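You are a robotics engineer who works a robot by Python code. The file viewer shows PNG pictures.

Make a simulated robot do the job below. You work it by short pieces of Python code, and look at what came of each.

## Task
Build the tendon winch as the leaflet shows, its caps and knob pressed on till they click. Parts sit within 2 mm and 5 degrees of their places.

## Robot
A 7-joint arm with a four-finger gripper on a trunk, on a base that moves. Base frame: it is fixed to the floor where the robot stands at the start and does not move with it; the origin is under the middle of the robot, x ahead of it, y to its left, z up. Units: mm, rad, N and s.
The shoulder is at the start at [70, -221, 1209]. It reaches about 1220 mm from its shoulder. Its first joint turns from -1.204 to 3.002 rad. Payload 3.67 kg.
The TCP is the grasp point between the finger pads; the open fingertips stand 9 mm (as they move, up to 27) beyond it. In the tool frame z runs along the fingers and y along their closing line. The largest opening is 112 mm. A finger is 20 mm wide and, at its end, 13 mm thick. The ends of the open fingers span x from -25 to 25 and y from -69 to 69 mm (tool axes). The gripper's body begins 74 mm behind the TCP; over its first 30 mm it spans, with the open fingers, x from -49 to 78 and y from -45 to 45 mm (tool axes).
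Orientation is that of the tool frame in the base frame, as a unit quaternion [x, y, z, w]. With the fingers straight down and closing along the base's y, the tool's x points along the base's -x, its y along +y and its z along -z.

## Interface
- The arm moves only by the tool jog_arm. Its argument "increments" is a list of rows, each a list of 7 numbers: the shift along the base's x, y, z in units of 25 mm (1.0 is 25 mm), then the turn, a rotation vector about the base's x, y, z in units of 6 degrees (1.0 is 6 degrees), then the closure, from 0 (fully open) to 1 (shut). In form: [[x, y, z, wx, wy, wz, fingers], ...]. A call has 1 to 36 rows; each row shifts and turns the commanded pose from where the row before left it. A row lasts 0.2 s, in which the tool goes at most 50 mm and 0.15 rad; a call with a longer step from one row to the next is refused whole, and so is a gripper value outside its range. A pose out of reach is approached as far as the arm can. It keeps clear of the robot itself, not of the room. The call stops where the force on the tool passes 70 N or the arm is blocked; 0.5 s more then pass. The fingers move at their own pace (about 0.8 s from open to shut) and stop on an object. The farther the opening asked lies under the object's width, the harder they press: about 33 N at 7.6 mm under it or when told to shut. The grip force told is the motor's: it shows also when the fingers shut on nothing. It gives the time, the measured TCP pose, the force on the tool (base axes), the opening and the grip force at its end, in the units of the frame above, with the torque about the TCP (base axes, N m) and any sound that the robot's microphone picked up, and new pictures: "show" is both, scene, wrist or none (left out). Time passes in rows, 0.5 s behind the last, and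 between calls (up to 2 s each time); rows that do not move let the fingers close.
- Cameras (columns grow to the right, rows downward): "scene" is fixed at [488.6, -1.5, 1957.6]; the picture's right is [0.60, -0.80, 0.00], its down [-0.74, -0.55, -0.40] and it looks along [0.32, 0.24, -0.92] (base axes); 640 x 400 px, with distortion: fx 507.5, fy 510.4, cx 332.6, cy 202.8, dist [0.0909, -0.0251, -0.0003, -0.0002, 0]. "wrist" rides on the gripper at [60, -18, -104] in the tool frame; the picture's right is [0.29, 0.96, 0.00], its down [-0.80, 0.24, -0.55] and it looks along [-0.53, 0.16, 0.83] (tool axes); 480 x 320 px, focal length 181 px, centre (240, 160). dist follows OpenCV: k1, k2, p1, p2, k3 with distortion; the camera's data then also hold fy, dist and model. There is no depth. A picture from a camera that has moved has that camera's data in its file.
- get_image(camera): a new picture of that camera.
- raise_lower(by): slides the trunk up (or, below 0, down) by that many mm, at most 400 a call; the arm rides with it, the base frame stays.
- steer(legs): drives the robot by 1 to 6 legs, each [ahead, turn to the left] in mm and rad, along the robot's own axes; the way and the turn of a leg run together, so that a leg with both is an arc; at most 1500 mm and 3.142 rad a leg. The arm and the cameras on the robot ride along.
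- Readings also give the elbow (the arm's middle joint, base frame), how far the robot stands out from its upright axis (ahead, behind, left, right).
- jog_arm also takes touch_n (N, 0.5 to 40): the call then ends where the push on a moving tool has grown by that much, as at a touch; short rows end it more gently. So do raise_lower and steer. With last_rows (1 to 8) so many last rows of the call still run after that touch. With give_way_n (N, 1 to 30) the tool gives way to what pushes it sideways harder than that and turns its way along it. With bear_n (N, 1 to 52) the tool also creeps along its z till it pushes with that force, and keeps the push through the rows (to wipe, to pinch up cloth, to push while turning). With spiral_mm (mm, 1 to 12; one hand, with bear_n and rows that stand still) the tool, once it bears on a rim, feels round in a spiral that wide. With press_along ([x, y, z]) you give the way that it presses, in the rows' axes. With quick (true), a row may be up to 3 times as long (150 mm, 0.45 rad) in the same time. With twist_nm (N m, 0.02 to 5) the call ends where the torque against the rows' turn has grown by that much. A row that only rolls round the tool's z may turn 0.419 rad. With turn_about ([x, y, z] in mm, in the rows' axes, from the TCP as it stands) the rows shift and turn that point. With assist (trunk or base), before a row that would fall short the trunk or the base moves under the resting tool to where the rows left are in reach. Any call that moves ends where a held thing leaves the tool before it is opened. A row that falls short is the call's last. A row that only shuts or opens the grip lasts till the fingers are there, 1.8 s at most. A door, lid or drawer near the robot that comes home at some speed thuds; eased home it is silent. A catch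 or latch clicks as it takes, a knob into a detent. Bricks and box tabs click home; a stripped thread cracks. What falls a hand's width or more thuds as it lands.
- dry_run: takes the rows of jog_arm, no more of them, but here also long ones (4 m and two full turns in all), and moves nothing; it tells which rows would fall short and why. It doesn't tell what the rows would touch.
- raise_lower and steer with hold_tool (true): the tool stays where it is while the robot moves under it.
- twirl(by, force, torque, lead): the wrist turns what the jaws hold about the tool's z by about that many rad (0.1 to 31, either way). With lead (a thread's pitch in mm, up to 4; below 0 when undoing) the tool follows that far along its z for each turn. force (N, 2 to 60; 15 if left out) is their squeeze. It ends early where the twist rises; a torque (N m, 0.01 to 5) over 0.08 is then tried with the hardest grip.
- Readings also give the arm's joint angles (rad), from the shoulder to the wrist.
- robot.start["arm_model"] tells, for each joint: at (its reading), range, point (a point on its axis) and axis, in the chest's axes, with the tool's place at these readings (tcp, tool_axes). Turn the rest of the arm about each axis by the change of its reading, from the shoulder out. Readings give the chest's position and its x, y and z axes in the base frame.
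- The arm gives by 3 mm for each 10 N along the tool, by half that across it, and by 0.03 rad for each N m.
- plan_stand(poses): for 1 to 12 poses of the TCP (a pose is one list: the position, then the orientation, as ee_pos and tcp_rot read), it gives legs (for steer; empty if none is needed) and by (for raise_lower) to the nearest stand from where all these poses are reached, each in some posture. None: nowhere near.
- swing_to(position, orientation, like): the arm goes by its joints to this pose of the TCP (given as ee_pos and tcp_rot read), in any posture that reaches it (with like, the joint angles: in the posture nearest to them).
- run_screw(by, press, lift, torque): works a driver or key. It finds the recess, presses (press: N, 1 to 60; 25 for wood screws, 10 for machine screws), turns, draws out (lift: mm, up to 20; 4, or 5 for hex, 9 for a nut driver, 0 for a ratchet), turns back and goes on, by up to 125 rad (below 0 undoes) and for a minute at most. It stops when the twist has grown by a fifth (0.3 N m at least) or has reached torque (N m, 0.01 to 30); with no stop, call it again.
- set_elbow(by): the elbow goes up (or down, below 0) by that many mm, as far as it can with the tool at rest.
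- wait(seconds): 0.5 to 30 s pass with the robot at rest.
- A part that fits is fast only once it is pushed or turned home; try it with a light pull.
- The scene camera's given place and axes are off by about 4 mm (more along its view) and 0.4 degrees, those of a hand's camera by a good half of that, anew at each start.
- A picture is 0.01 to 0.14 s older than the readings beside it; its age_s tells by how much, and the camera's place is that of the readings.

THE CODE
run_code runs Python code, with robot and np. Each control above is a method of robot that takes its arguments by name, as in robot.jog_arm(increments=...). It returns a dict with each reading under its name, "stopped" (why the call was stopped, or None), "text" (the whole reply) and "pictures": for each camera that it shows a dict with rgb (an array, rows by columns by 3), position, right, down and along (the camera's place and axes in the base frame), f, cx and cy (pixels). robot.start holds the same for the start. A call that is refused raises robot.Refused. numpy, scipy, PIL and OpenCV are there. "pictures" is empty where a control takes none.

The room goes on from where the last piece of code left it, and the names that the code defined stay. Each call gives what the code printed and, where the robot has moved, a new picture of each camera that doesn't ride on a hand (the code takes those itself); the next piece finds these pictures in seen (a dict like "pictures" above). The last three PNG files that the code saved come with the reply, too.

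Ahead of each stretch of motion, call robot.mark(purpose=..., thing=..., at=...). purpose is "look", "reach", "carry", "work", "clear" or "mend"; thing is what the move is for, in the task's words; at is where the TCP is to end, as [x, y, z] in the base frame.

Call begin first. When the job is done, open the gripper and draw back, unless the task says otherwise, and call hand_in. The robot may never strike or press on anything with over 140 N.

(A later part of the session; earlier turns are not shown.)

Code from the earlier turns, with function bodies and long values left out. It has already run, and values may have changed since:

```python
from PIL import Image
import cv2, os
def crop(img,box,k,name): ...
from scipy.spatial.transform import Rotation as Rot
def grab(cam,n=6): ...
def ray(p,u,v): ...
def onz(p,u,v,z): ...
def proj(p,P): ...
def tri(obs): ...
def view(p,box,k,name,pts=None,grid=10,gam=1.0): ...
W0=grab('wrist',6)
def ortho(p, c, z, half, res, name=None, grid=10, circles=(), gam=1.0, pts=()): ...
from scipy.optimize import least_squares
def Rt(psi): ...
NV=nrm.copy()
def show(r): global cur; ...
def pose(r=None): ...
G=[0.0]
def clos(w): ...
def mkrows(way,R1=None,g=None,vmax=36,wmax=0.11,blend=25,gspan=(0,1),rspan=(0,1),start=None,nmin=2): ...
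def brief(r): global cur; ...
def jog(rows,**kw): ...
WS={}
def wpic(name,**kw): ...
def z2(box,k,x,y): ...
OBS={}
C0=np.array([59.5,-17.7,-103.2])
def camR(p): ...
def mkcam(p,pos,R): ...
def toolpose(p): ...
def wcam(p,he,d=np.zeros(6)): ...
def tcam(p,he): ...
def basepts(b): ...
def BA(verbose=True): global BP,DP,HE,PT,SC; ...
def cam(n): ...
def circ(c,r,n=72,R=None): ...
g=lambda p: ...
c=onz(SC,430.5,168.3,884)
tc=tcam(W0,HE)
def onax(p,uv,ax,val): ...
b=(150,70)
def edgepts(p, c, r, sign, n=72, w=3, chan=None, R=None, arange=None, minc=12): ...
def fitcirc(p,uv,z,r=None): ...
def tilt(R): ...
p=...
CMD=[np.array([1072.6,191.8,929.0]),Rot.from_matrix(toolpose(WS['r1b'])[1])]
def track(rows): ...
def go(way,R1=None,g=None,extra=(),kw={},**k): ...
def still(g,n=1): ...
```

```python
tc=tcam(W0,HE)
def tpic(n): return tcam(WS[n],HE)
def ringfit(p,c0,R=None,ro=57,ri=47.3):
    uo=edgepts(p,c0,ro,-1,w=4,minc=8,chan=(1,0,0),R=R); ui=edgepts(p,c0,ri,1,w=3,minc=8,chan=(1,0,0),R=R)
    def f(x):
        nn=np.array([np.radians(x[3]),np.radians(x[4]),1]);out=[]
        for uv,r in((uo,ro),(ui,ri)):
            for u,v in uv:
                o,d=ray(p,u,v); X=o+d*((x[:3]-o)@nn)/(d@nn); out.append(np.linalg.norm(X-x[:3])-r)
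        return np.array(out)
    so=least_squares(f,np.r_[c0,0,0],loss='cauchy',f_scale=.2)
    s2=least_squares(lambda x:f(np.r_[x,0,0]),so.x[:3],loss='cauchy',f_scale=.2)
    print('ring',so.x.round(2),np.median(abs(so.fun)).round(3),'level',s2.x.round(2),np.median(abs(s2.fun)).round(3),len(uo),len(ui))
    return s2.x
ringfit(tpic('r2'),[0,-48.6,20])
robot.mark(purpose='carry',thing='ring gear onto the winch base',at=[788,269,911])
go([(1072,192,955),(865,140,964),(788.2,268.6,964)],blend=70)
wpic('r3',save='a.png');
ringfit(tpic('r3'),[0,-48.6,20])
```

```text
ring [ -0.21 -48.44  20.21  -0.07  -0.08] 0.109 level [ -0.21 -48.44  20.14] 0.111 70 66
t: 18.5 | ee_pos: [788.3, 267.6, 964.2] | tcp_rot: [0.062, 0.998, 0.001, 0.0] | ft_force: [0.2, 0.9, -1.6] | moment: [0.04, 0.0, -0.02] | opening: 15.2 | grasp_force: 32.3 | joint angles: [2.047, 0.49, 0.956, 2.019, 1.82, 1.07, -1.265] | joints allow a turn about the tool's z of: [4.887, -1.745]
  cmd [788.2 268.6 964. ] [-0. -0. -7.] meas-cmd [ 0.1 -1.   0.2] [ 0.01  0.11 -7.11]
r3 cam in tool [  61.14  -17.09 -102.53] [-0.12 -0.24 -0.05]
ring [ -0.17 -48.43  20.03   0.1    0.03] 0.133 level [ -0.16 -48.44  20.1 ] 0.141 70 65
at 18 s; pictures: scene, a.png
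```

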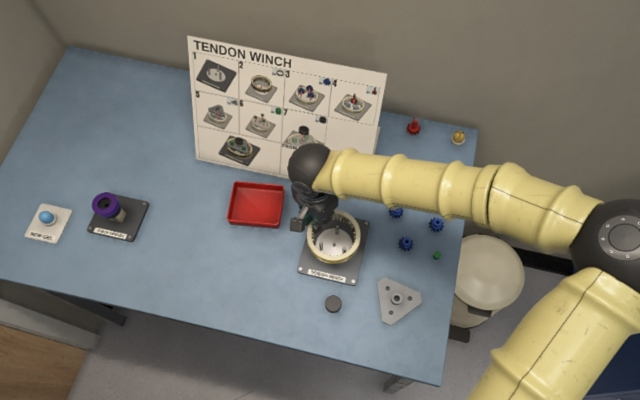

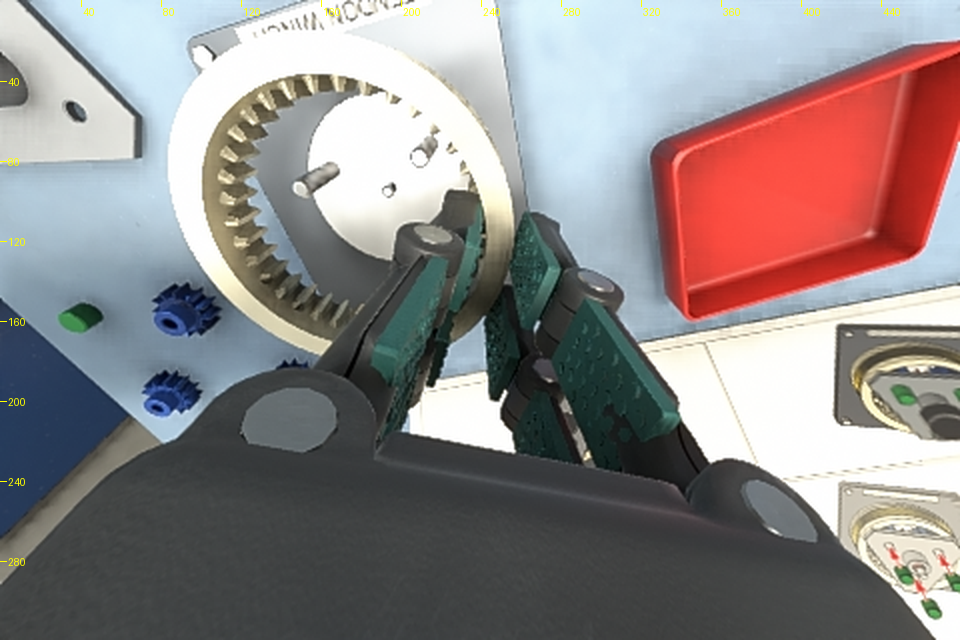

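```python
view(WS['r3'],(20,10,240,220),5,'a.png',pts=proj(cam('r3'),list(PT.values())))
view(WS['r3'],(400,150,480,320),6,'b.png')
```

```text
at 18 s; pictures: a.png, b.png
```

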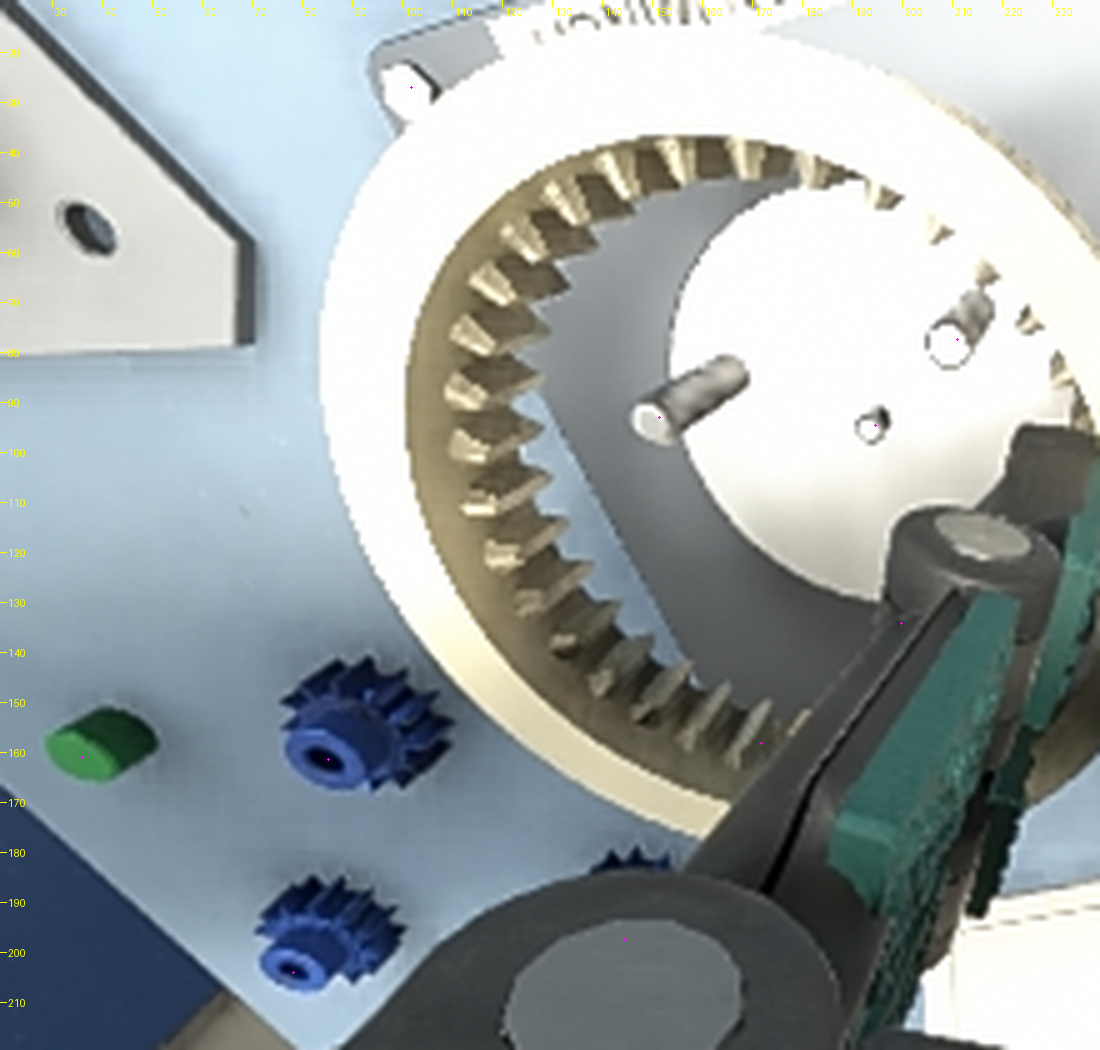

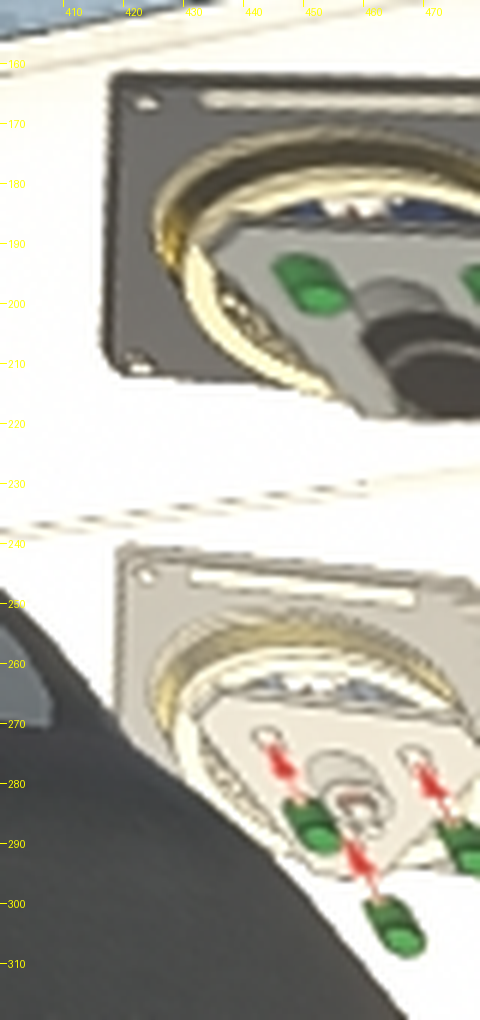

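```python
b=(20,10)
OBS['r3']=dict(bNR=z2(b,5,408,90),pinL=z2(b,5,948,346),pinR=z2(b,5,652,421),stub=z2(b,5,870,429),b3=z2(b,5,321,759),b2=z2(b,5,290,970),g3=z2(b,5,77,757))
BA()
def tp(n):
    c=cam(n); R=camR(c)@camR(tcam(W0,HE)).T
    return c['position']-R@(C0+HE[:3]),R
t,R=tp('r3'); rc=ringfit(tpic('r3'),[0,-48.6,20]); print(t,tilt(R),t+R@rc,BP[:2])
```

```text
S {'bNR': [-0.1, 0.1], 'bNL': [0.0, 0.0], 'bFL': [0.0, -0.0], 'bFR': [0.2, -0.1], 'pinF': [-0.1, 0.1], 'g1': [0.0, -0.0], 'b1': [0.0, -0.1], 'b2': [0.1, 0.0], 'b3': [-0.0, -0.0], 'g3': [-0.1, 0.0]}
a1 {'bNR': [0.2, -0.1], 'bNL': [-0.2, 0.4], 'bFL': [0.2, 0.0], 'pinF': [0.1, -0.4], 'pinL': [0.0, 0.6], 'pinR': [-0.5, -0.1], 'g1': [0.0, -0.0], 'stub': [-0.2, -0.0]}
a2 {'bNL': [0.1, -0.1], 'bFL': [-0.1, -0.1], 'bFR': [0.2, -0.1], 'pinF': [0.3, 0.3], 'pinL': [-0.3, -0.2], 'pinR': [0.1, 0.1], 'stub': [-0.1, 0.0]}
a3 {'bFR': [-0.1, 0.0], 'b1': [-0.0, -0.0], 'b2': [0.0, -0.1], 'b3': [-0.1, -0.1], 'g3': [-0.0, 0.0]}
r3 {'bNR': [-0.2, 0.1], 'pinL': [0.3, -0.3], 'pinR': [0.1, 0.0], 'stub': [-0.1, -0.2], 'b3': [0.1, 0.2], 'b2': [0.0, 0.1], 'g3': [0.0, -0.0]}
f [[0.2, -0.3], [-0.1, 0.7], [-0.4, 0.2], [-0.2, 1.2], [0.2, -0.2], [-0.1, 0.2], [0.4, 0.5], [0.1, -2.0]]
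cost 30.820929121234144 he [-2.3  -1.02  2.59 -0.09 -0.03 -0.08] [0.52 0.36 1.01 0.11 0.14 0.1 ] 
s [-2.58  1.32  3.6   0.18  0.   -0.08] 
b [782.08 219.7   22.93 869.68  59.82  69.7   70.34  30.04 907.9  878.19] [0.49 0.35 0.12 1.16 0.19 0.36 0.29 0.15 1.15 1.3 ] 
fg [25.27  5.18 56.56  8.8 ]
{'a1': [0.9, -0.1, 0.22, 0.02, -0.08, -0.06], 'a2': [-0.15, 0.13, -0.04, -0.01, 0.04, 0.07], 'a3': [-0.3, -0.49, -0.1, -0.04, 0.02, 0.01], 'r3': [-0.43, 0.45, -0.09, -0.0, 0.01, 0.11]}
{'bNR': [740.6, 137.2, 869.7], 'bNL': [694.0, 247.4, 869.7], 'bFR': [869.6, 191.8, 869.7], 'bFL': [823.0, 301.9, 869.7], 'pinF': [809.7, 231.4, 907.9], 'pinL': [758.1, 237.8, 907.9], 'pinR': [778.4, 189.9, 907.9], 'stub': [782.1, 219.7, 878.2], 'b1': [936.2, 154.4, 881.1], 'b2': [962.7, 60.6, 882.4], 'b3': [882.4, 91.9, 882.6], 'g1': [825.2, 352.0, 875.0], 'g3': [900.9, 21.1, 872.1]}
ring [  0.18 -48.52  19.33   0.11  -0.02] 0.139 level [  0.2  -48.54  19.37] 0.128 69 65
[787.27249861 268.53467695 963.88644926] [ 0.19  0.21 -7.01] [781.2079404  220.4479436  944.31997032] [782.08181661 219.69745978]
at 18 s; pictures: none, as the robot has not moved
```

```python
go([CMD[0]+[0.9,-0.7,-45]])
wpic('r4',save='a.png');
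rc=ringfit(tpic('r4'),[0,-48.6,20])
view(WS['r4'],(80,10,260,180),6,'b.png',pts=np.r_[proj(cam('r4'),list(PT.values())),proj(cam('r4'),circ([*BP[:2],869],42))])
```

```text
t: 19.8 | ee_pos: [788.2, 267.0, 916.5] | tcp_rot: [0.062, 0.998, 0.001, 0.001] | ft_force: [0.9, 0.2, -1.1] | moment: [0.08, 0.04, 0.0] | opening: 15.2 | grasp_force: 32.8 | joint angles: [1.993, 0.471, 0.918, 2.009, 1.756, 1.019, -1.237] | joints allow a turn about the tool's z of: [4.887, -1.745]
  cmd [789.1 267.9 919. ] [-0. -0. -7.] meas-cmd [-0.9 -0.9 -2.5] [ 0.12  0.11 -7.11]
r4 cam in tool [  59.29  -17.38 -103.25] [-0.13 -0.11 -0.14]
ring [  0.14 -48.57  19.47   0.04  -0.07] 0.114 level [  0.15 -48.59  19.47] 0.114 69 67
at 20 s; pictures: scene, a.png, b.png
```

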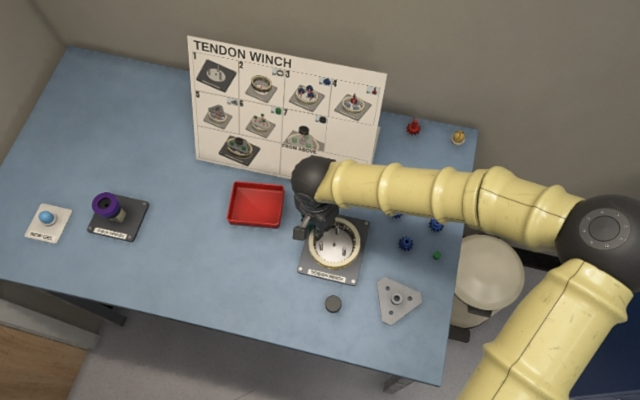

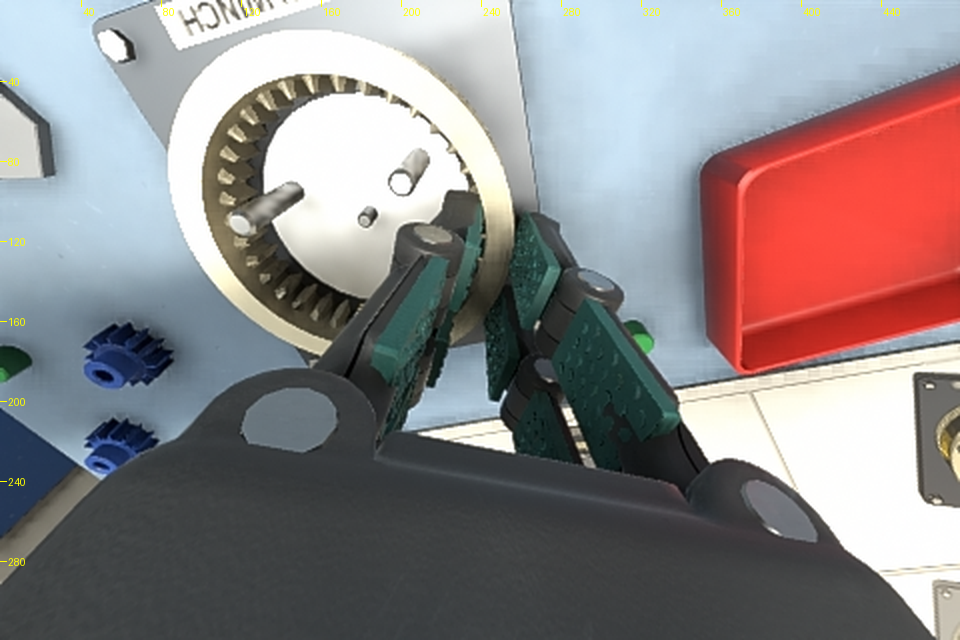

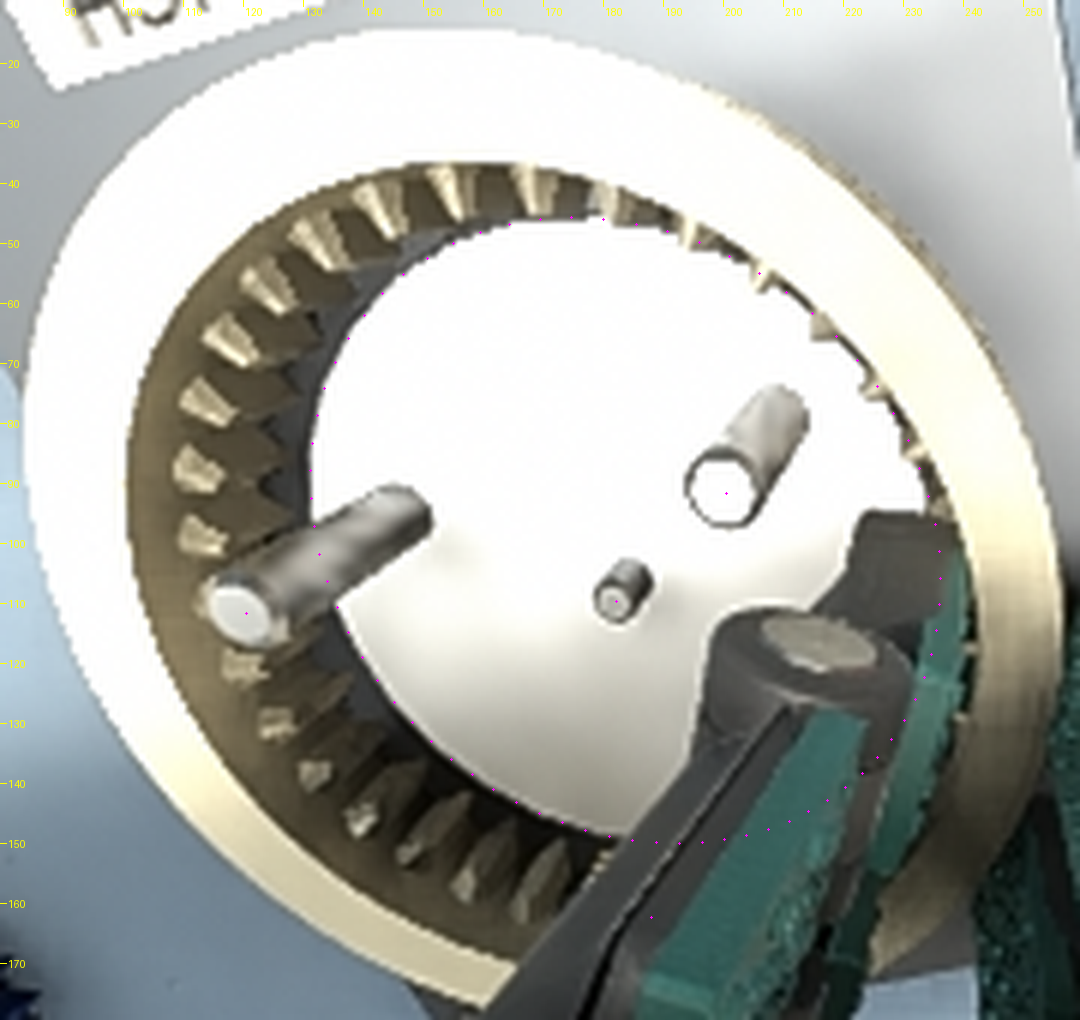

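```python
b=(80,10)
OBS['r4']=dict(pinL=z2(b,6,722,491),pinR=z2(b,6,239,613),stub=z2(b,6,613,602),bNR=(57,23),b3=(51.6,187.5))
BA(False)
t,R=tp('r4'); rc=ringfit(tpic('r4'),[0,-48.6,20]); print(t,tilt(R),t+R@rc,BP[:2])
for n in ('a1','a2','r3','r4'):
    uv=edgepts(cam(n),[*BP[:2],869],42,-1,w=2,minc=20)
    print(n,[fitcirc(cam(n),uv,z) for z in (868,870)])
```

```text
cost 35.351701139082294 he [-2.26 -0.79  2.61 -0.01 -0.06 -0.05] [0.51 0.33 1.   0.1  0.14 0.1 ] 
s [-2.72  1.33  3.77  0.17 -0.   -0.08] 
b [781.91 219.57  22.95 869.49  59.88  70.03  70.06  30.01 908.44 878.88] [0.47 0.31 0.11 1.1  0.18 0.34 0.26 0.13 1.07 1.17] 
fg [25.27  5.18 56.54  8.8 ]
{'bNR': [740.7, 137.1, 869.5], 'bNL': [694.1, 247.4, 869.5], 'bFR': [869.7, 191.7, 869.5], 'bFL': [823.0, 302.0, 869.5], 'pinF': [809.5, 231.3, 908.4], 'pinL': [758.0, 237.6, 908.4], 'pinR': [778.2, 189.8, 908.4], 'stub': [781.9, 219.6, 878.9], 'b1': [936.3, 154.4, 880.9], 'b2': [962.8, 60.5, 882.4], 'b3': [882.5, 91.8, 882.5], 'g1': [825.3, 351.9, 874.9], 'g3': [901.0, 21.0, 872.2]}
ring [  0.14 -48.55  19.45   0.02  -0.16] 0.117 level [  0.16 -48.58  19.37] 0.113 69 67
[788.40371592 267.5065693  916.71809949] [ 0.15  0.15 -7.08] [782.31074555 219.36619648 897.19884477] [781.91036946 219.56524097]
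a1 [(array([782.95, 219.55,  42.07]), 71, 0.12), (array([782.07, 219.48,  41.68]), 71, 0.12)]
a2 [(array([782.25, 220.06,  42.  ]), 69, 0.11), (array([781.96, 219.44,  41.54]), 69, 0.11)]
r3 [(array([782.64, 218.99,  41.75]), 43, 0.22), (array([782.08, 219.38,  41.32]), 43, 0.22)]
r4 [(array([782.54, 219.23,  42.22]), 49, 0.08), (array([781.82, 219.72,  41.65]), 49, 0.08)]
at 20 s; pictures: none, as the robot has not moved
```

```python
CMD[0]=np.array([788.4,267.5,917.0])
rows=[[-0.15/25*(i<2),0.1/25*(i<2),-1.2/25,0,0,0,1.0] for i in range(9)]
r=jog(rows,touch_n=4)
print(r['stopped'])
wpic('r5',save='a.png'); rc=ringfit(tpic('r5'),[0,-48.6,20])
t,R=tp('r5');print(t,t+R@rc)
```

```text
t: 21.5 | ee_pos: [788.7, 267.7, 913.0] | tcp_rot: [0.062, 0.998, 0.001, 0.0] | ft_force: [-0.2, 0.1, 0.4] | moment: [0.0, -0.01, -0.04] | opening: 15.2 | grasp_force: 32.7 | joint angles: [1.988, 0.469, 0.915, 2.007, 1.751, 1.016, -1.234] | joints allow a turn about the tool's z of: [4.887, -1.745] | stopped in row 6: the force on the tool changed by as much as was asked; the commanded pose now lies on the row's line, as far along as the tool got
stopped in row 6: the force on the tool changed by as much as was asked; the commanded pose now lies on the row's line, as far along as the tool got
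r5 cam in tool [  60.15  -16.97 -102.53] [ 0.01 -0.12 -0.03]
ring [  0.17 -48.66  19.58  -0.14  -0.21] 0.107 level [  0.17 -48.66  19.4 ] 0.117 69 67
[788.48172939 268.07106294 912.6957898 ] [782.2922352  219.83787721 893.20898151]
at 22 s; pictures: scene, a.png
```

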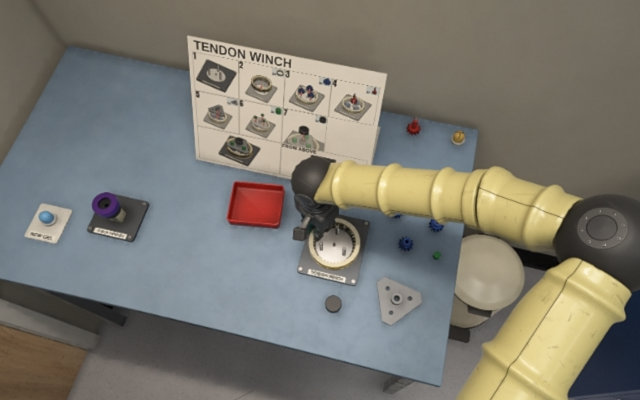

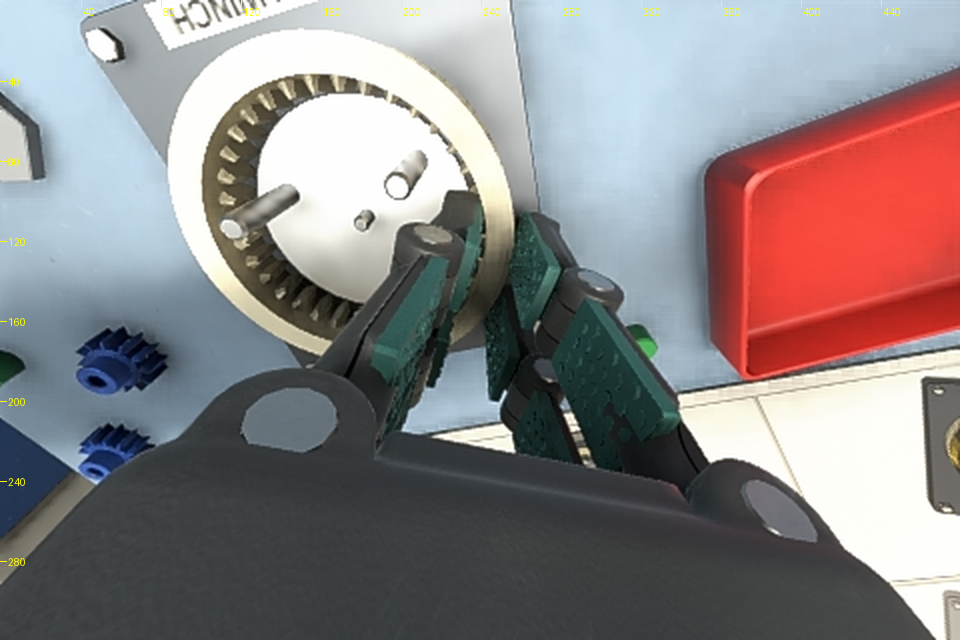

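```python
view(WS['r5'],(95,30,205,170),8,'a.png',gam=.6)
ortho(cam('a3'),(845,190),867,45,0.1,'b.png',grid=5)
for n in('r4','r5'):
    uv=edgepts(cam(n),[*BP[:2],869],42,-1,w=2,minc=20); print(fitcirc(cam(n),uv,870))
th=np.radians(BP[2]); BN=np.array([np.cos(th),np.sin(th),0]); BE=np.array([-BN[1],BN[0],0]); BC=np.array([*BP[:2],0])
# right edge of plate top in several views
for z in (865,866,867,868):
    print(z,[round((onz(cam(n),*uv,z)-BC)@BE,2) for n,uv in (('a3',z2((320,0),6,112,200)),('a1',z2((130,15),6,58,250)),('a2',z2((195,0),6,72,500)),('r5',(62,55)))])
for z in (858,859,860,861):print(z,(onz(cam('a3'),*z2((320,0),6,86,200),z)-BC)@BE)
```

```text
(array([781.82, 219.72,  41.65]), 49, 0.08)
(array([781.81, 220.05,  41.69]), 50, 0.11)
865 [np.float64(-67.28), np.float64(-68.71), np.float64(-68.3), np.float64(-70.36)]
866 [np.float64(-67.73), np.float64(-68.26), np.float64(-68.16), np.float64(-69.52)]
867 [np.float64(-68.18), np.float64(-67.81), np.float64(-68.01), np.float64(-68.68)]
868 [np.float64(-68.63), np.float64(-67.37), np.float64(-67.86), np.float64(-67.83)]
858 -67.86918977587841
859 -68.29785769086962
860 -68.72652560586084
861 -69.1551935208521
at 22 s; pictures: a.png, b.png
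```

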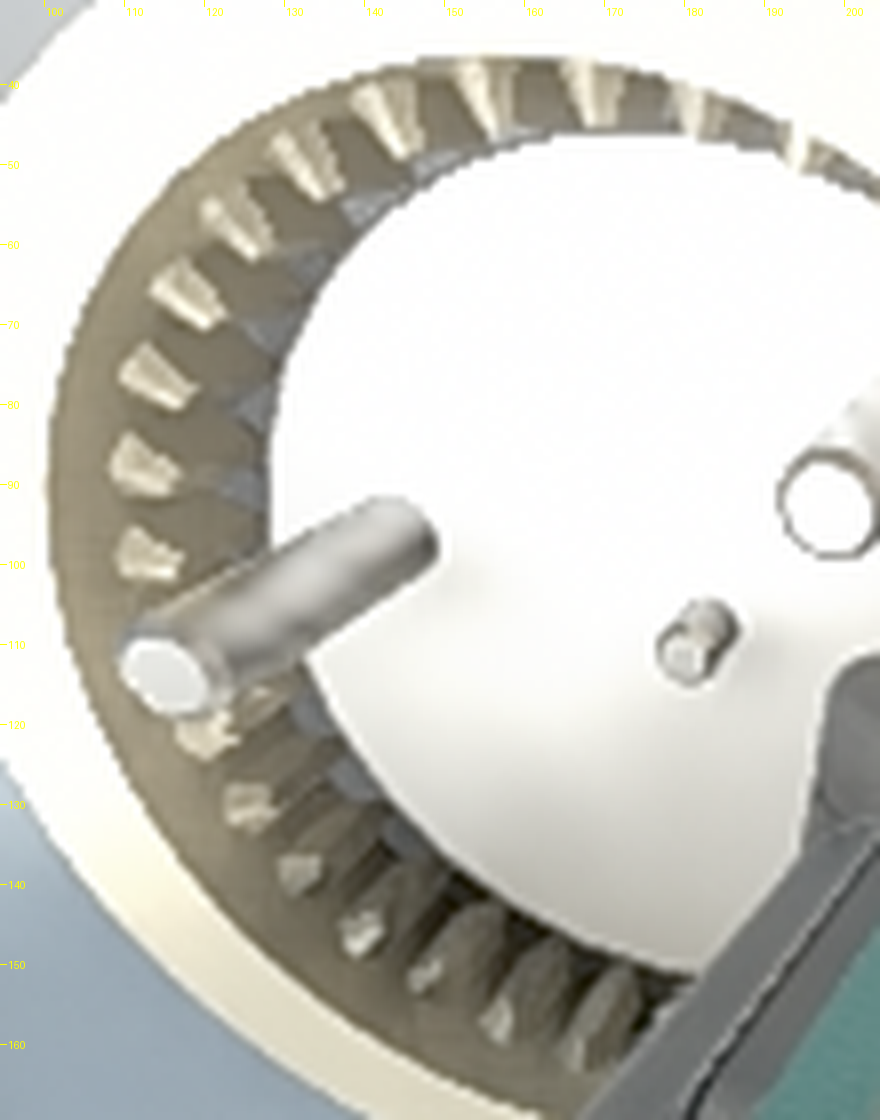

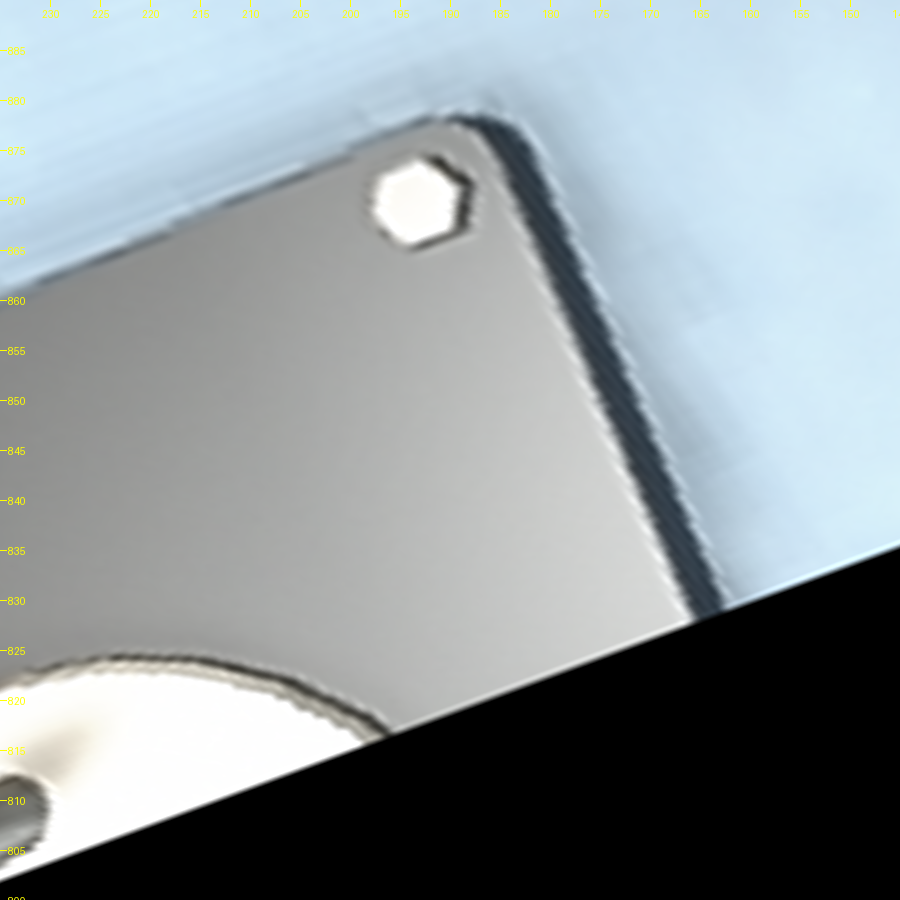

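```python
def polar(p,c,r,n=360,chan=(1/3,1/3,1/3)):
    uv=proj(p,circ(c,r,n)).astype(np.float32)
    return cv2.remap((np.asarray(p['rgb'],np.float32)@np.array(chan,np.float32)),uv[None,:,0],uv[None,:,1],cv2.INTER_CUBIC)[0]
def phase(p,c,rs,N,mask=None,sign=1,chan=(1/3,1/3,1/3)):
    a=np.arange(720)*.5; v=sign*np.mean([polar(p,c,r,720,chan) for r in rs],0)
    k=int(720/N); v=v-np.convolve(np.r_[v[-k:],v,v[:k]],np.ones(k)/k,'same')[k:-k]
    m=np.ones(720,bool) if mask is None else ((a-mask[0])%360<=(mask[1]-mask[0])%360)
    z=(v*np.exp(1j*np.radians(N*a)))[m].mean(); return round(float(np.degrees(np.angle(z))/N%(360/N)),1),round(float(abs(z)),1)
RC=np.array([782.0,219.6])
rcw=tp('r5')[0]+tp('r5')[1]@rc
for z in (880,882,884,886):
    print(z,[phase(cam('r5'),[*rcw[:2],z],(44,45,46),36,m) for m in((160,200),(200,240),(240,280),(290,330))])
def sheet(ims,name):
    ims=[Image.open(i) for i in ims]; W=sum(i.width for i in ims);H=max(i.height for i in ims)
    o=Image.new('RGB',(W,H));x=0
    for i in ims:o.paste(i,(x,0));x+=i.width
    o.save(name)
os.makedirs('/tmp/v',exist_ok=True)
fs=[]
for k in('b1','b2','b3'):
    c=onz(cam('a3'),*OBS['a3'][k],882.3); print(k,c)
    ortho(cam('a3'),c,882.3,24,0.12,f'/tmp/v/{k}.jpg',circles=[(*c[:2],9),(*c[:2],4.3)]); fs.append(f'/tmp/v/{k}.jpg')
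    for z in (868,870,872,874): print(z,phase(cam('a3'),[*c[:2],z],(13.5,14.5,15.5),12,chan=(0,0,1)),phase(cam('a3'),[*c[:2],z-6],(15,16,17),12,chan=(-1,0,0)))
sheet(fs,'a.png')
c=PT['b3']
view(WS['r4'],(35,150,95,200),14,'b.png',pts=proj(cam('r4'),np.r_[circ(c,9,36),circ([*c[:2],872],9,36),circ([*c[:2],872],17.5,72),circ([*c[:2],859],17.5,72)]),gam=.6)
ortho(cam('r5'),rcw,883,60,0.14,'c.png',circles=[(*rcw[:2],42.5)])
```

```text
880 [(8.0, 26.4), (8.3, 29.5), (8.0, 15.0), (6.0, 9.2)]
882 [(7.3, 27.4), (7.2, 31.5), (7.1, 23.3), (6.1, 17.7)]
884 [(6.5, 27.2), (6.0, 31.1), (6.0, 24.6), (5.8, 20.4)]
886 [(5.7, 26.3), (4.9, 29.9), (5.0, 22.5), (5.8, 15.5)]
b1 [935.90178818 153.93841127 882.3       ]
868 (23.9, 4.2) (4.9, 7.5)
870 (1.5, 3.4) (5.3, 12.4)
872 (3.8, 5.6) (5.5, 15.2)
874 (4.6, 5.9) (5.8, 15.6)
b2 [962.94096665  60.48624705 882.3       ]
868 (28.5, 1.0) (21.1, 6.0)
870 (21.0, 4.2) (20.5, 8.3)
872 (20.0, 7.2) (20.0, 9.5)
874 (19.2, 7.8) (19.9, 8.3)
b3 [882.58322908  91.92899424 882.3       ]
868 (0.1, 6.4) (0.4, 10.9)
870 (0.2, 6.1) (0.2, 10.9)
872 (0.4, 5.7) (0.1, 10.8)
874 (0.5, 5.3) (0.1, 10.4)
at 22 s; pictures: a.png, b.png, c.png
```

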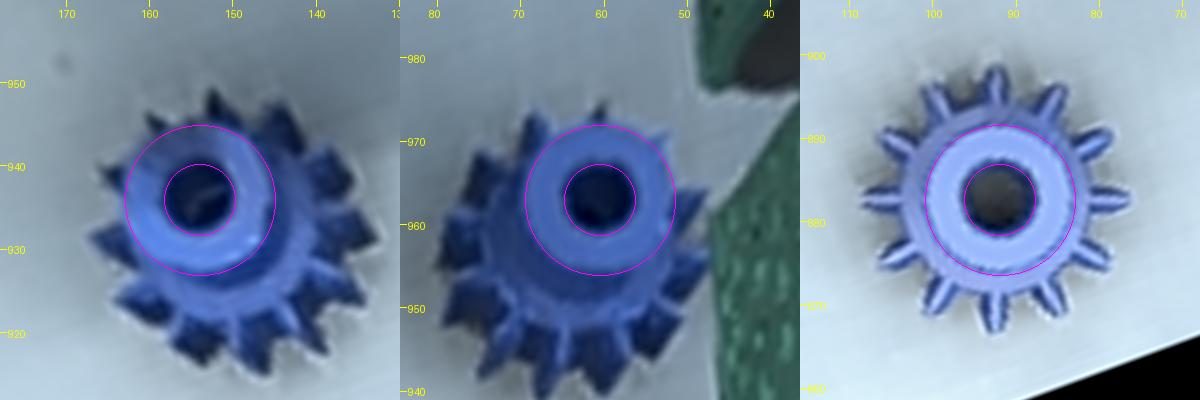

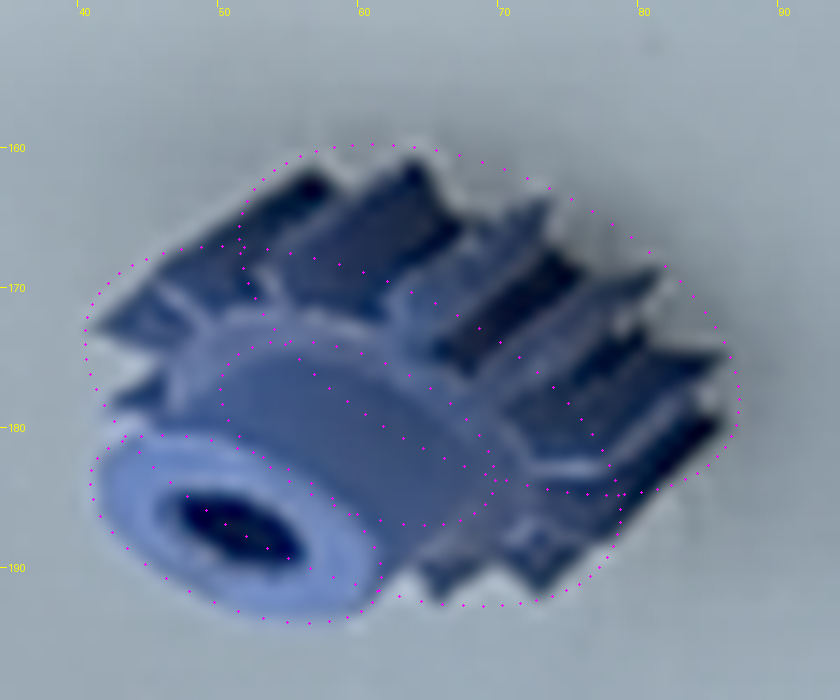

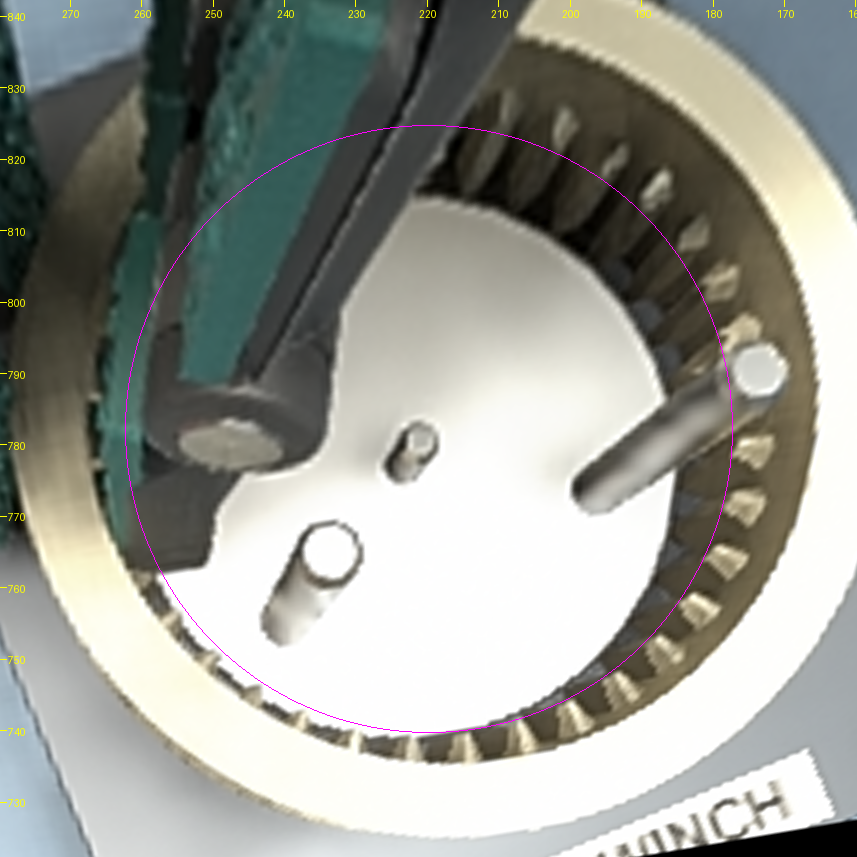

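```python
CMD[0]=np.array([788.3,267.7,912.7])
robot.mark(purpose='clear',thing='ring gear',at=[788,268,948])
rows=still(clos(23),1)
G[0]=clos(23)
rows+=mkrows([CMD[0]+[0,0,33]],start=tuple(CMD))
jog(rows);track(rows)
robot.mark(purpose='reach',thing='first blue planet gear',at=[882.6,91.9,902])
go([(800,250,952),(875,104,948),(882.6,91.9,918)],g=clos(44),blend=40)
wpic('p1',save='a.png');
def hubfit(n,c,z=882.3,r=4.4,name='b.png'):
    p=cam(n); c=np.array([*c[:2],z])
    for w in (3,1.5):
        uv=edgepts(p,c,r,1,w=w,n=36,chan=(0,0,1)); f=fitcirc(p,uv,z); c=np.array([*f[0][:2],z])
    print('bore',f,'phase',phase(p,[*c[:2],z-10],(13.5,14.5,15.5),12,chan=(0,0,1)),phase(p,[*c[:2],z-16],(15,16,17),12,chan=(-1,0,0)))
    ortho(p,c,z,30,0.1,name,circles=[(*c[:2],9),(*c[:2],r)])
    t,R=tp(n); print('tool',t.round(2),tilt(R),'cmd',CMD[0].round(2))
    return c
c=hubfit('p1',PT['b3'])
```

```text
t: 23.4 | ee_pos: [788.9, 267.1, 945.6] | tcp_rot: [0.062, 0.998, 0.001, 0.0] | ft_force: [-0.1, 0.8, 0.4] | moment: [-0.03, -0.03, 0.0] | opening: 22.3 | grasp_force: 0.0 | joint angles: [2.028, 0.485, 0.941, 2.014, 1.798, 1.052, -1.257] | joints allow a turn about the tool's z of: [4.887, -1.745]
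t: 25.6 | ee_pos: [883.3, 91.9, 918.4] | tcp_rot: [0.062, 0.998, 0.002, 0.002] | ft_force: [0.0, -0.4, 0.3] | moment: [-0.03, 0.02, -0.02] | opening: 42.7 | grasp_force: 0.0 | joint angles: [2.075, 0.824, 0.784, 2.049, 1.703, 1.066, -1.539] | joints allow a turn about the tool's z of: [5.236, -1.396]
  cmd [882.6  91.9 918. ] [-0. -0. -7.] meas-cmd [0.7 0.  0.4] [ 0.24  0.21 -7.11]
p1 cam in tool [  60.94  -18.5  -103.41] [-0.12 -0.14 -0.02]
bore (array([882.56,  92.03,   4.26]), 36, 0.18) phase (27.5, 4.0) (0.3, 13.0)
tool [882.62  91.67 918.56] [ 0.33  0.32 -7.14] cmd [882.6  91.9 918. ]
at 26 s; pictures: scene, a.png, b.png
```

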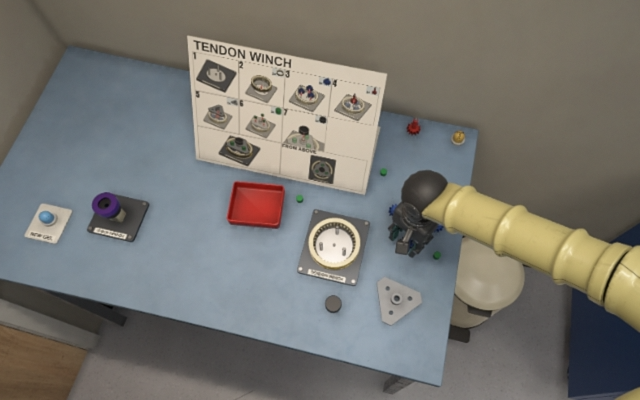

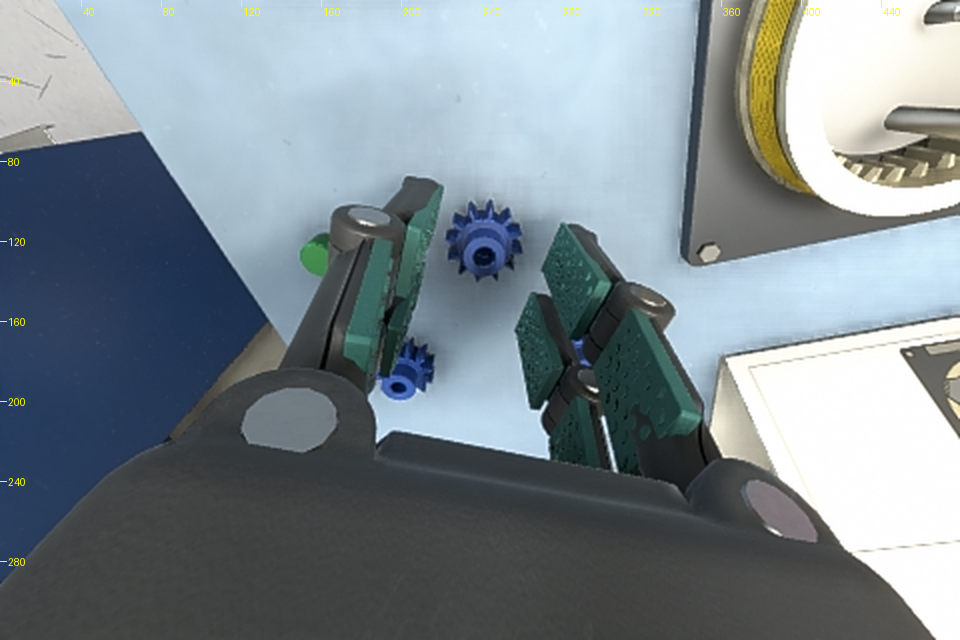

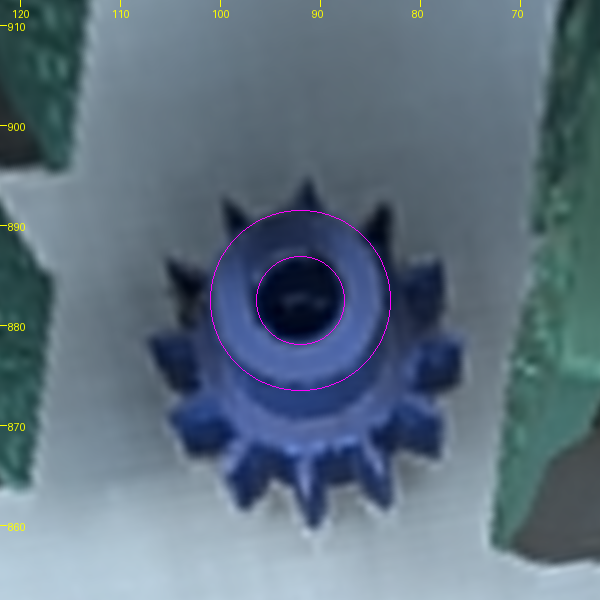

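```python
CMD[1]=Rot.from_rotvec(np.radians([0.17,-0.17,-0.1]))*CMD[1]; print(tilt(CMD[1]))
go([(882.5,92.1,902.0)],Rt(-7),g=clos(27),extra=still(1.0,2))
wpic('p2',save='a.png');
tc=tpic('p2')
view(WS['p2'],(200,90,290,170),10,'b.png',pts=proj(tc,np.r_[circ([0,0,20],9,36),circ([0,0,20],4.3,24)]),gam=.7)
```

```text
[ 0.17  0.17 -7.1 ]
t: 26.9 | ee_pos: [884.1, 91.5, 902.2] | tcp_rot: [0.061, 0.998, -0.002, -0.002] | ft_force: [0.5, 0.9, 0.4] | mean force: [-0.33, -0.21, 0.31] | moment: [0.0, 0.01, 0.0] | opening: 14.7 | grasp_force: 32.2 | joint angles: [2.051, 0.813, 0.775, 2.039, 1.695, 1.052, -1.539] | joints allow a turn about the tool's z of: [5.236, -1.396]
  cmd [882.5  92.1 902. ] [-0. -0. -7.] meas-cmd [ 1.6 -0.6  0.2] [-0.24 -0.21 -7.  ]
p2 cam in tool [  61.26  -18.38 -103.29] [-0.12 -0.14  0.04]
at 27 s; pictures: scene, a.png, b.png
```

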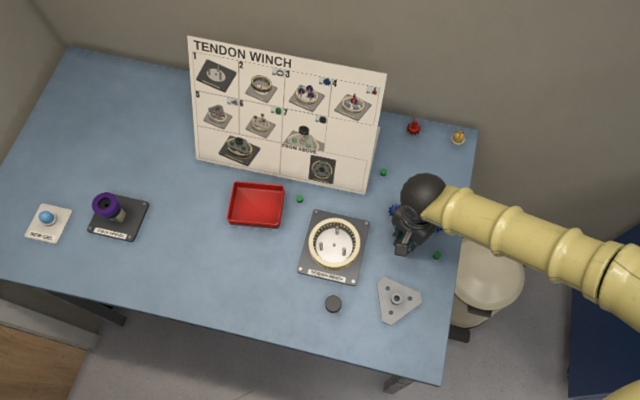

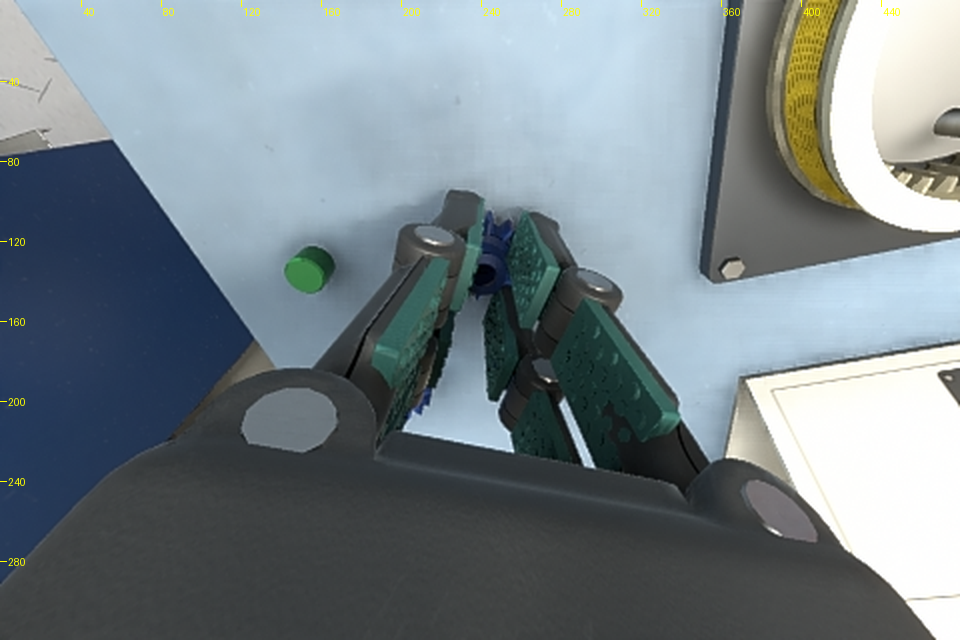

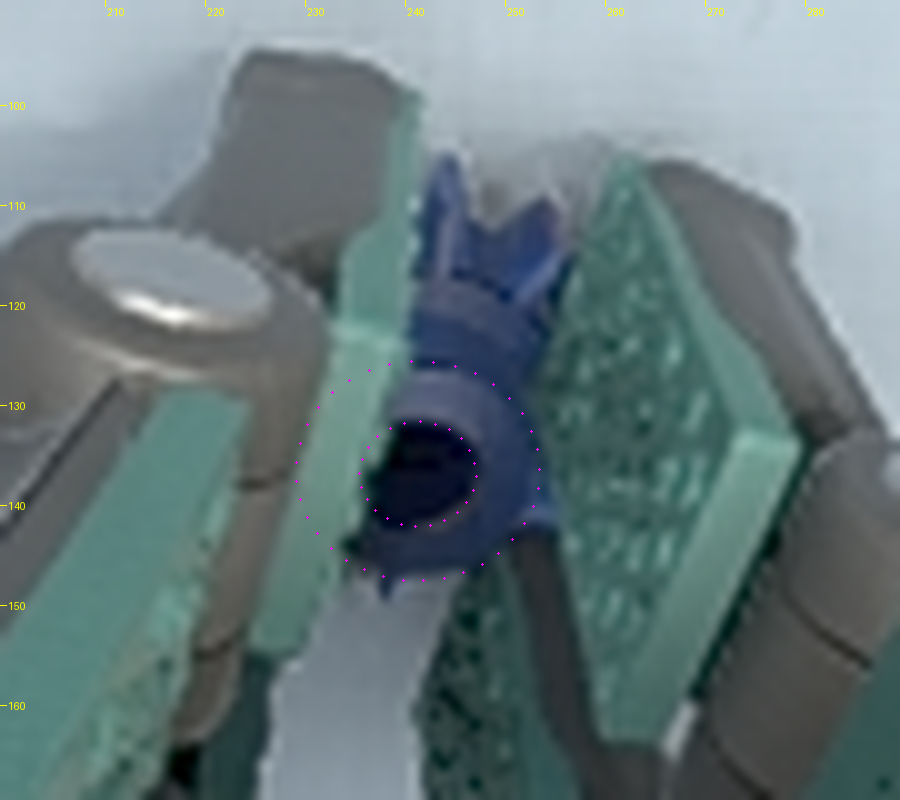

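```python
from matplotlib.path import Path as MPath
```

```text
Traceback (most recent call last):
  File "code30", line 2, in <module>
    from matplotlib.path import Path as MPath
ModuleNotFoundError: No module named 'matplotlib'
at 27 s; pictures: none, as the robot has not moved
```

```python
robot.mark(purpose='carry',thing='first blue planet gear onto its pin',at=[809.5,231.3,921])
go([(882,93,950),(815,220,964),(809.5,231.3,957)],Rt(9.6),blend=40,rspan=(.15,.9))
wpic('p3',save='a.png');
ortho(cam('p3'),BP[:2],867,105,0.21,'b.png')
```

```text
t: 29.1 | ee_pos: [810.5, 230.3, 956.4] | tcp_rot: [-0.084, 0.996, -0.001, -0.002] | ft_force: [-0.6, 0.2, 0.3] | moment: [0.03, 0.02, 0.01] | opening: 14.7 | grasp_force: 32.8 | joint angles: [2.044, 0.569, 0.935, 2.032, 1.799, 1.087, -1.613] | joints allow a turn about the tool's z of: [5.411, -1.396]
  cmd [809.5 231.3 957. ] [0.  0.  9.6] meas-cmd [ 1.  -1.  -0.6] [-0.22 -0.13  9.64]
p3 cam in tool [  61.07  -16.75 -104.62] [-0.03 -0.2  -0.03]
at 29 s; pictures: scene, a.png, b.png
```

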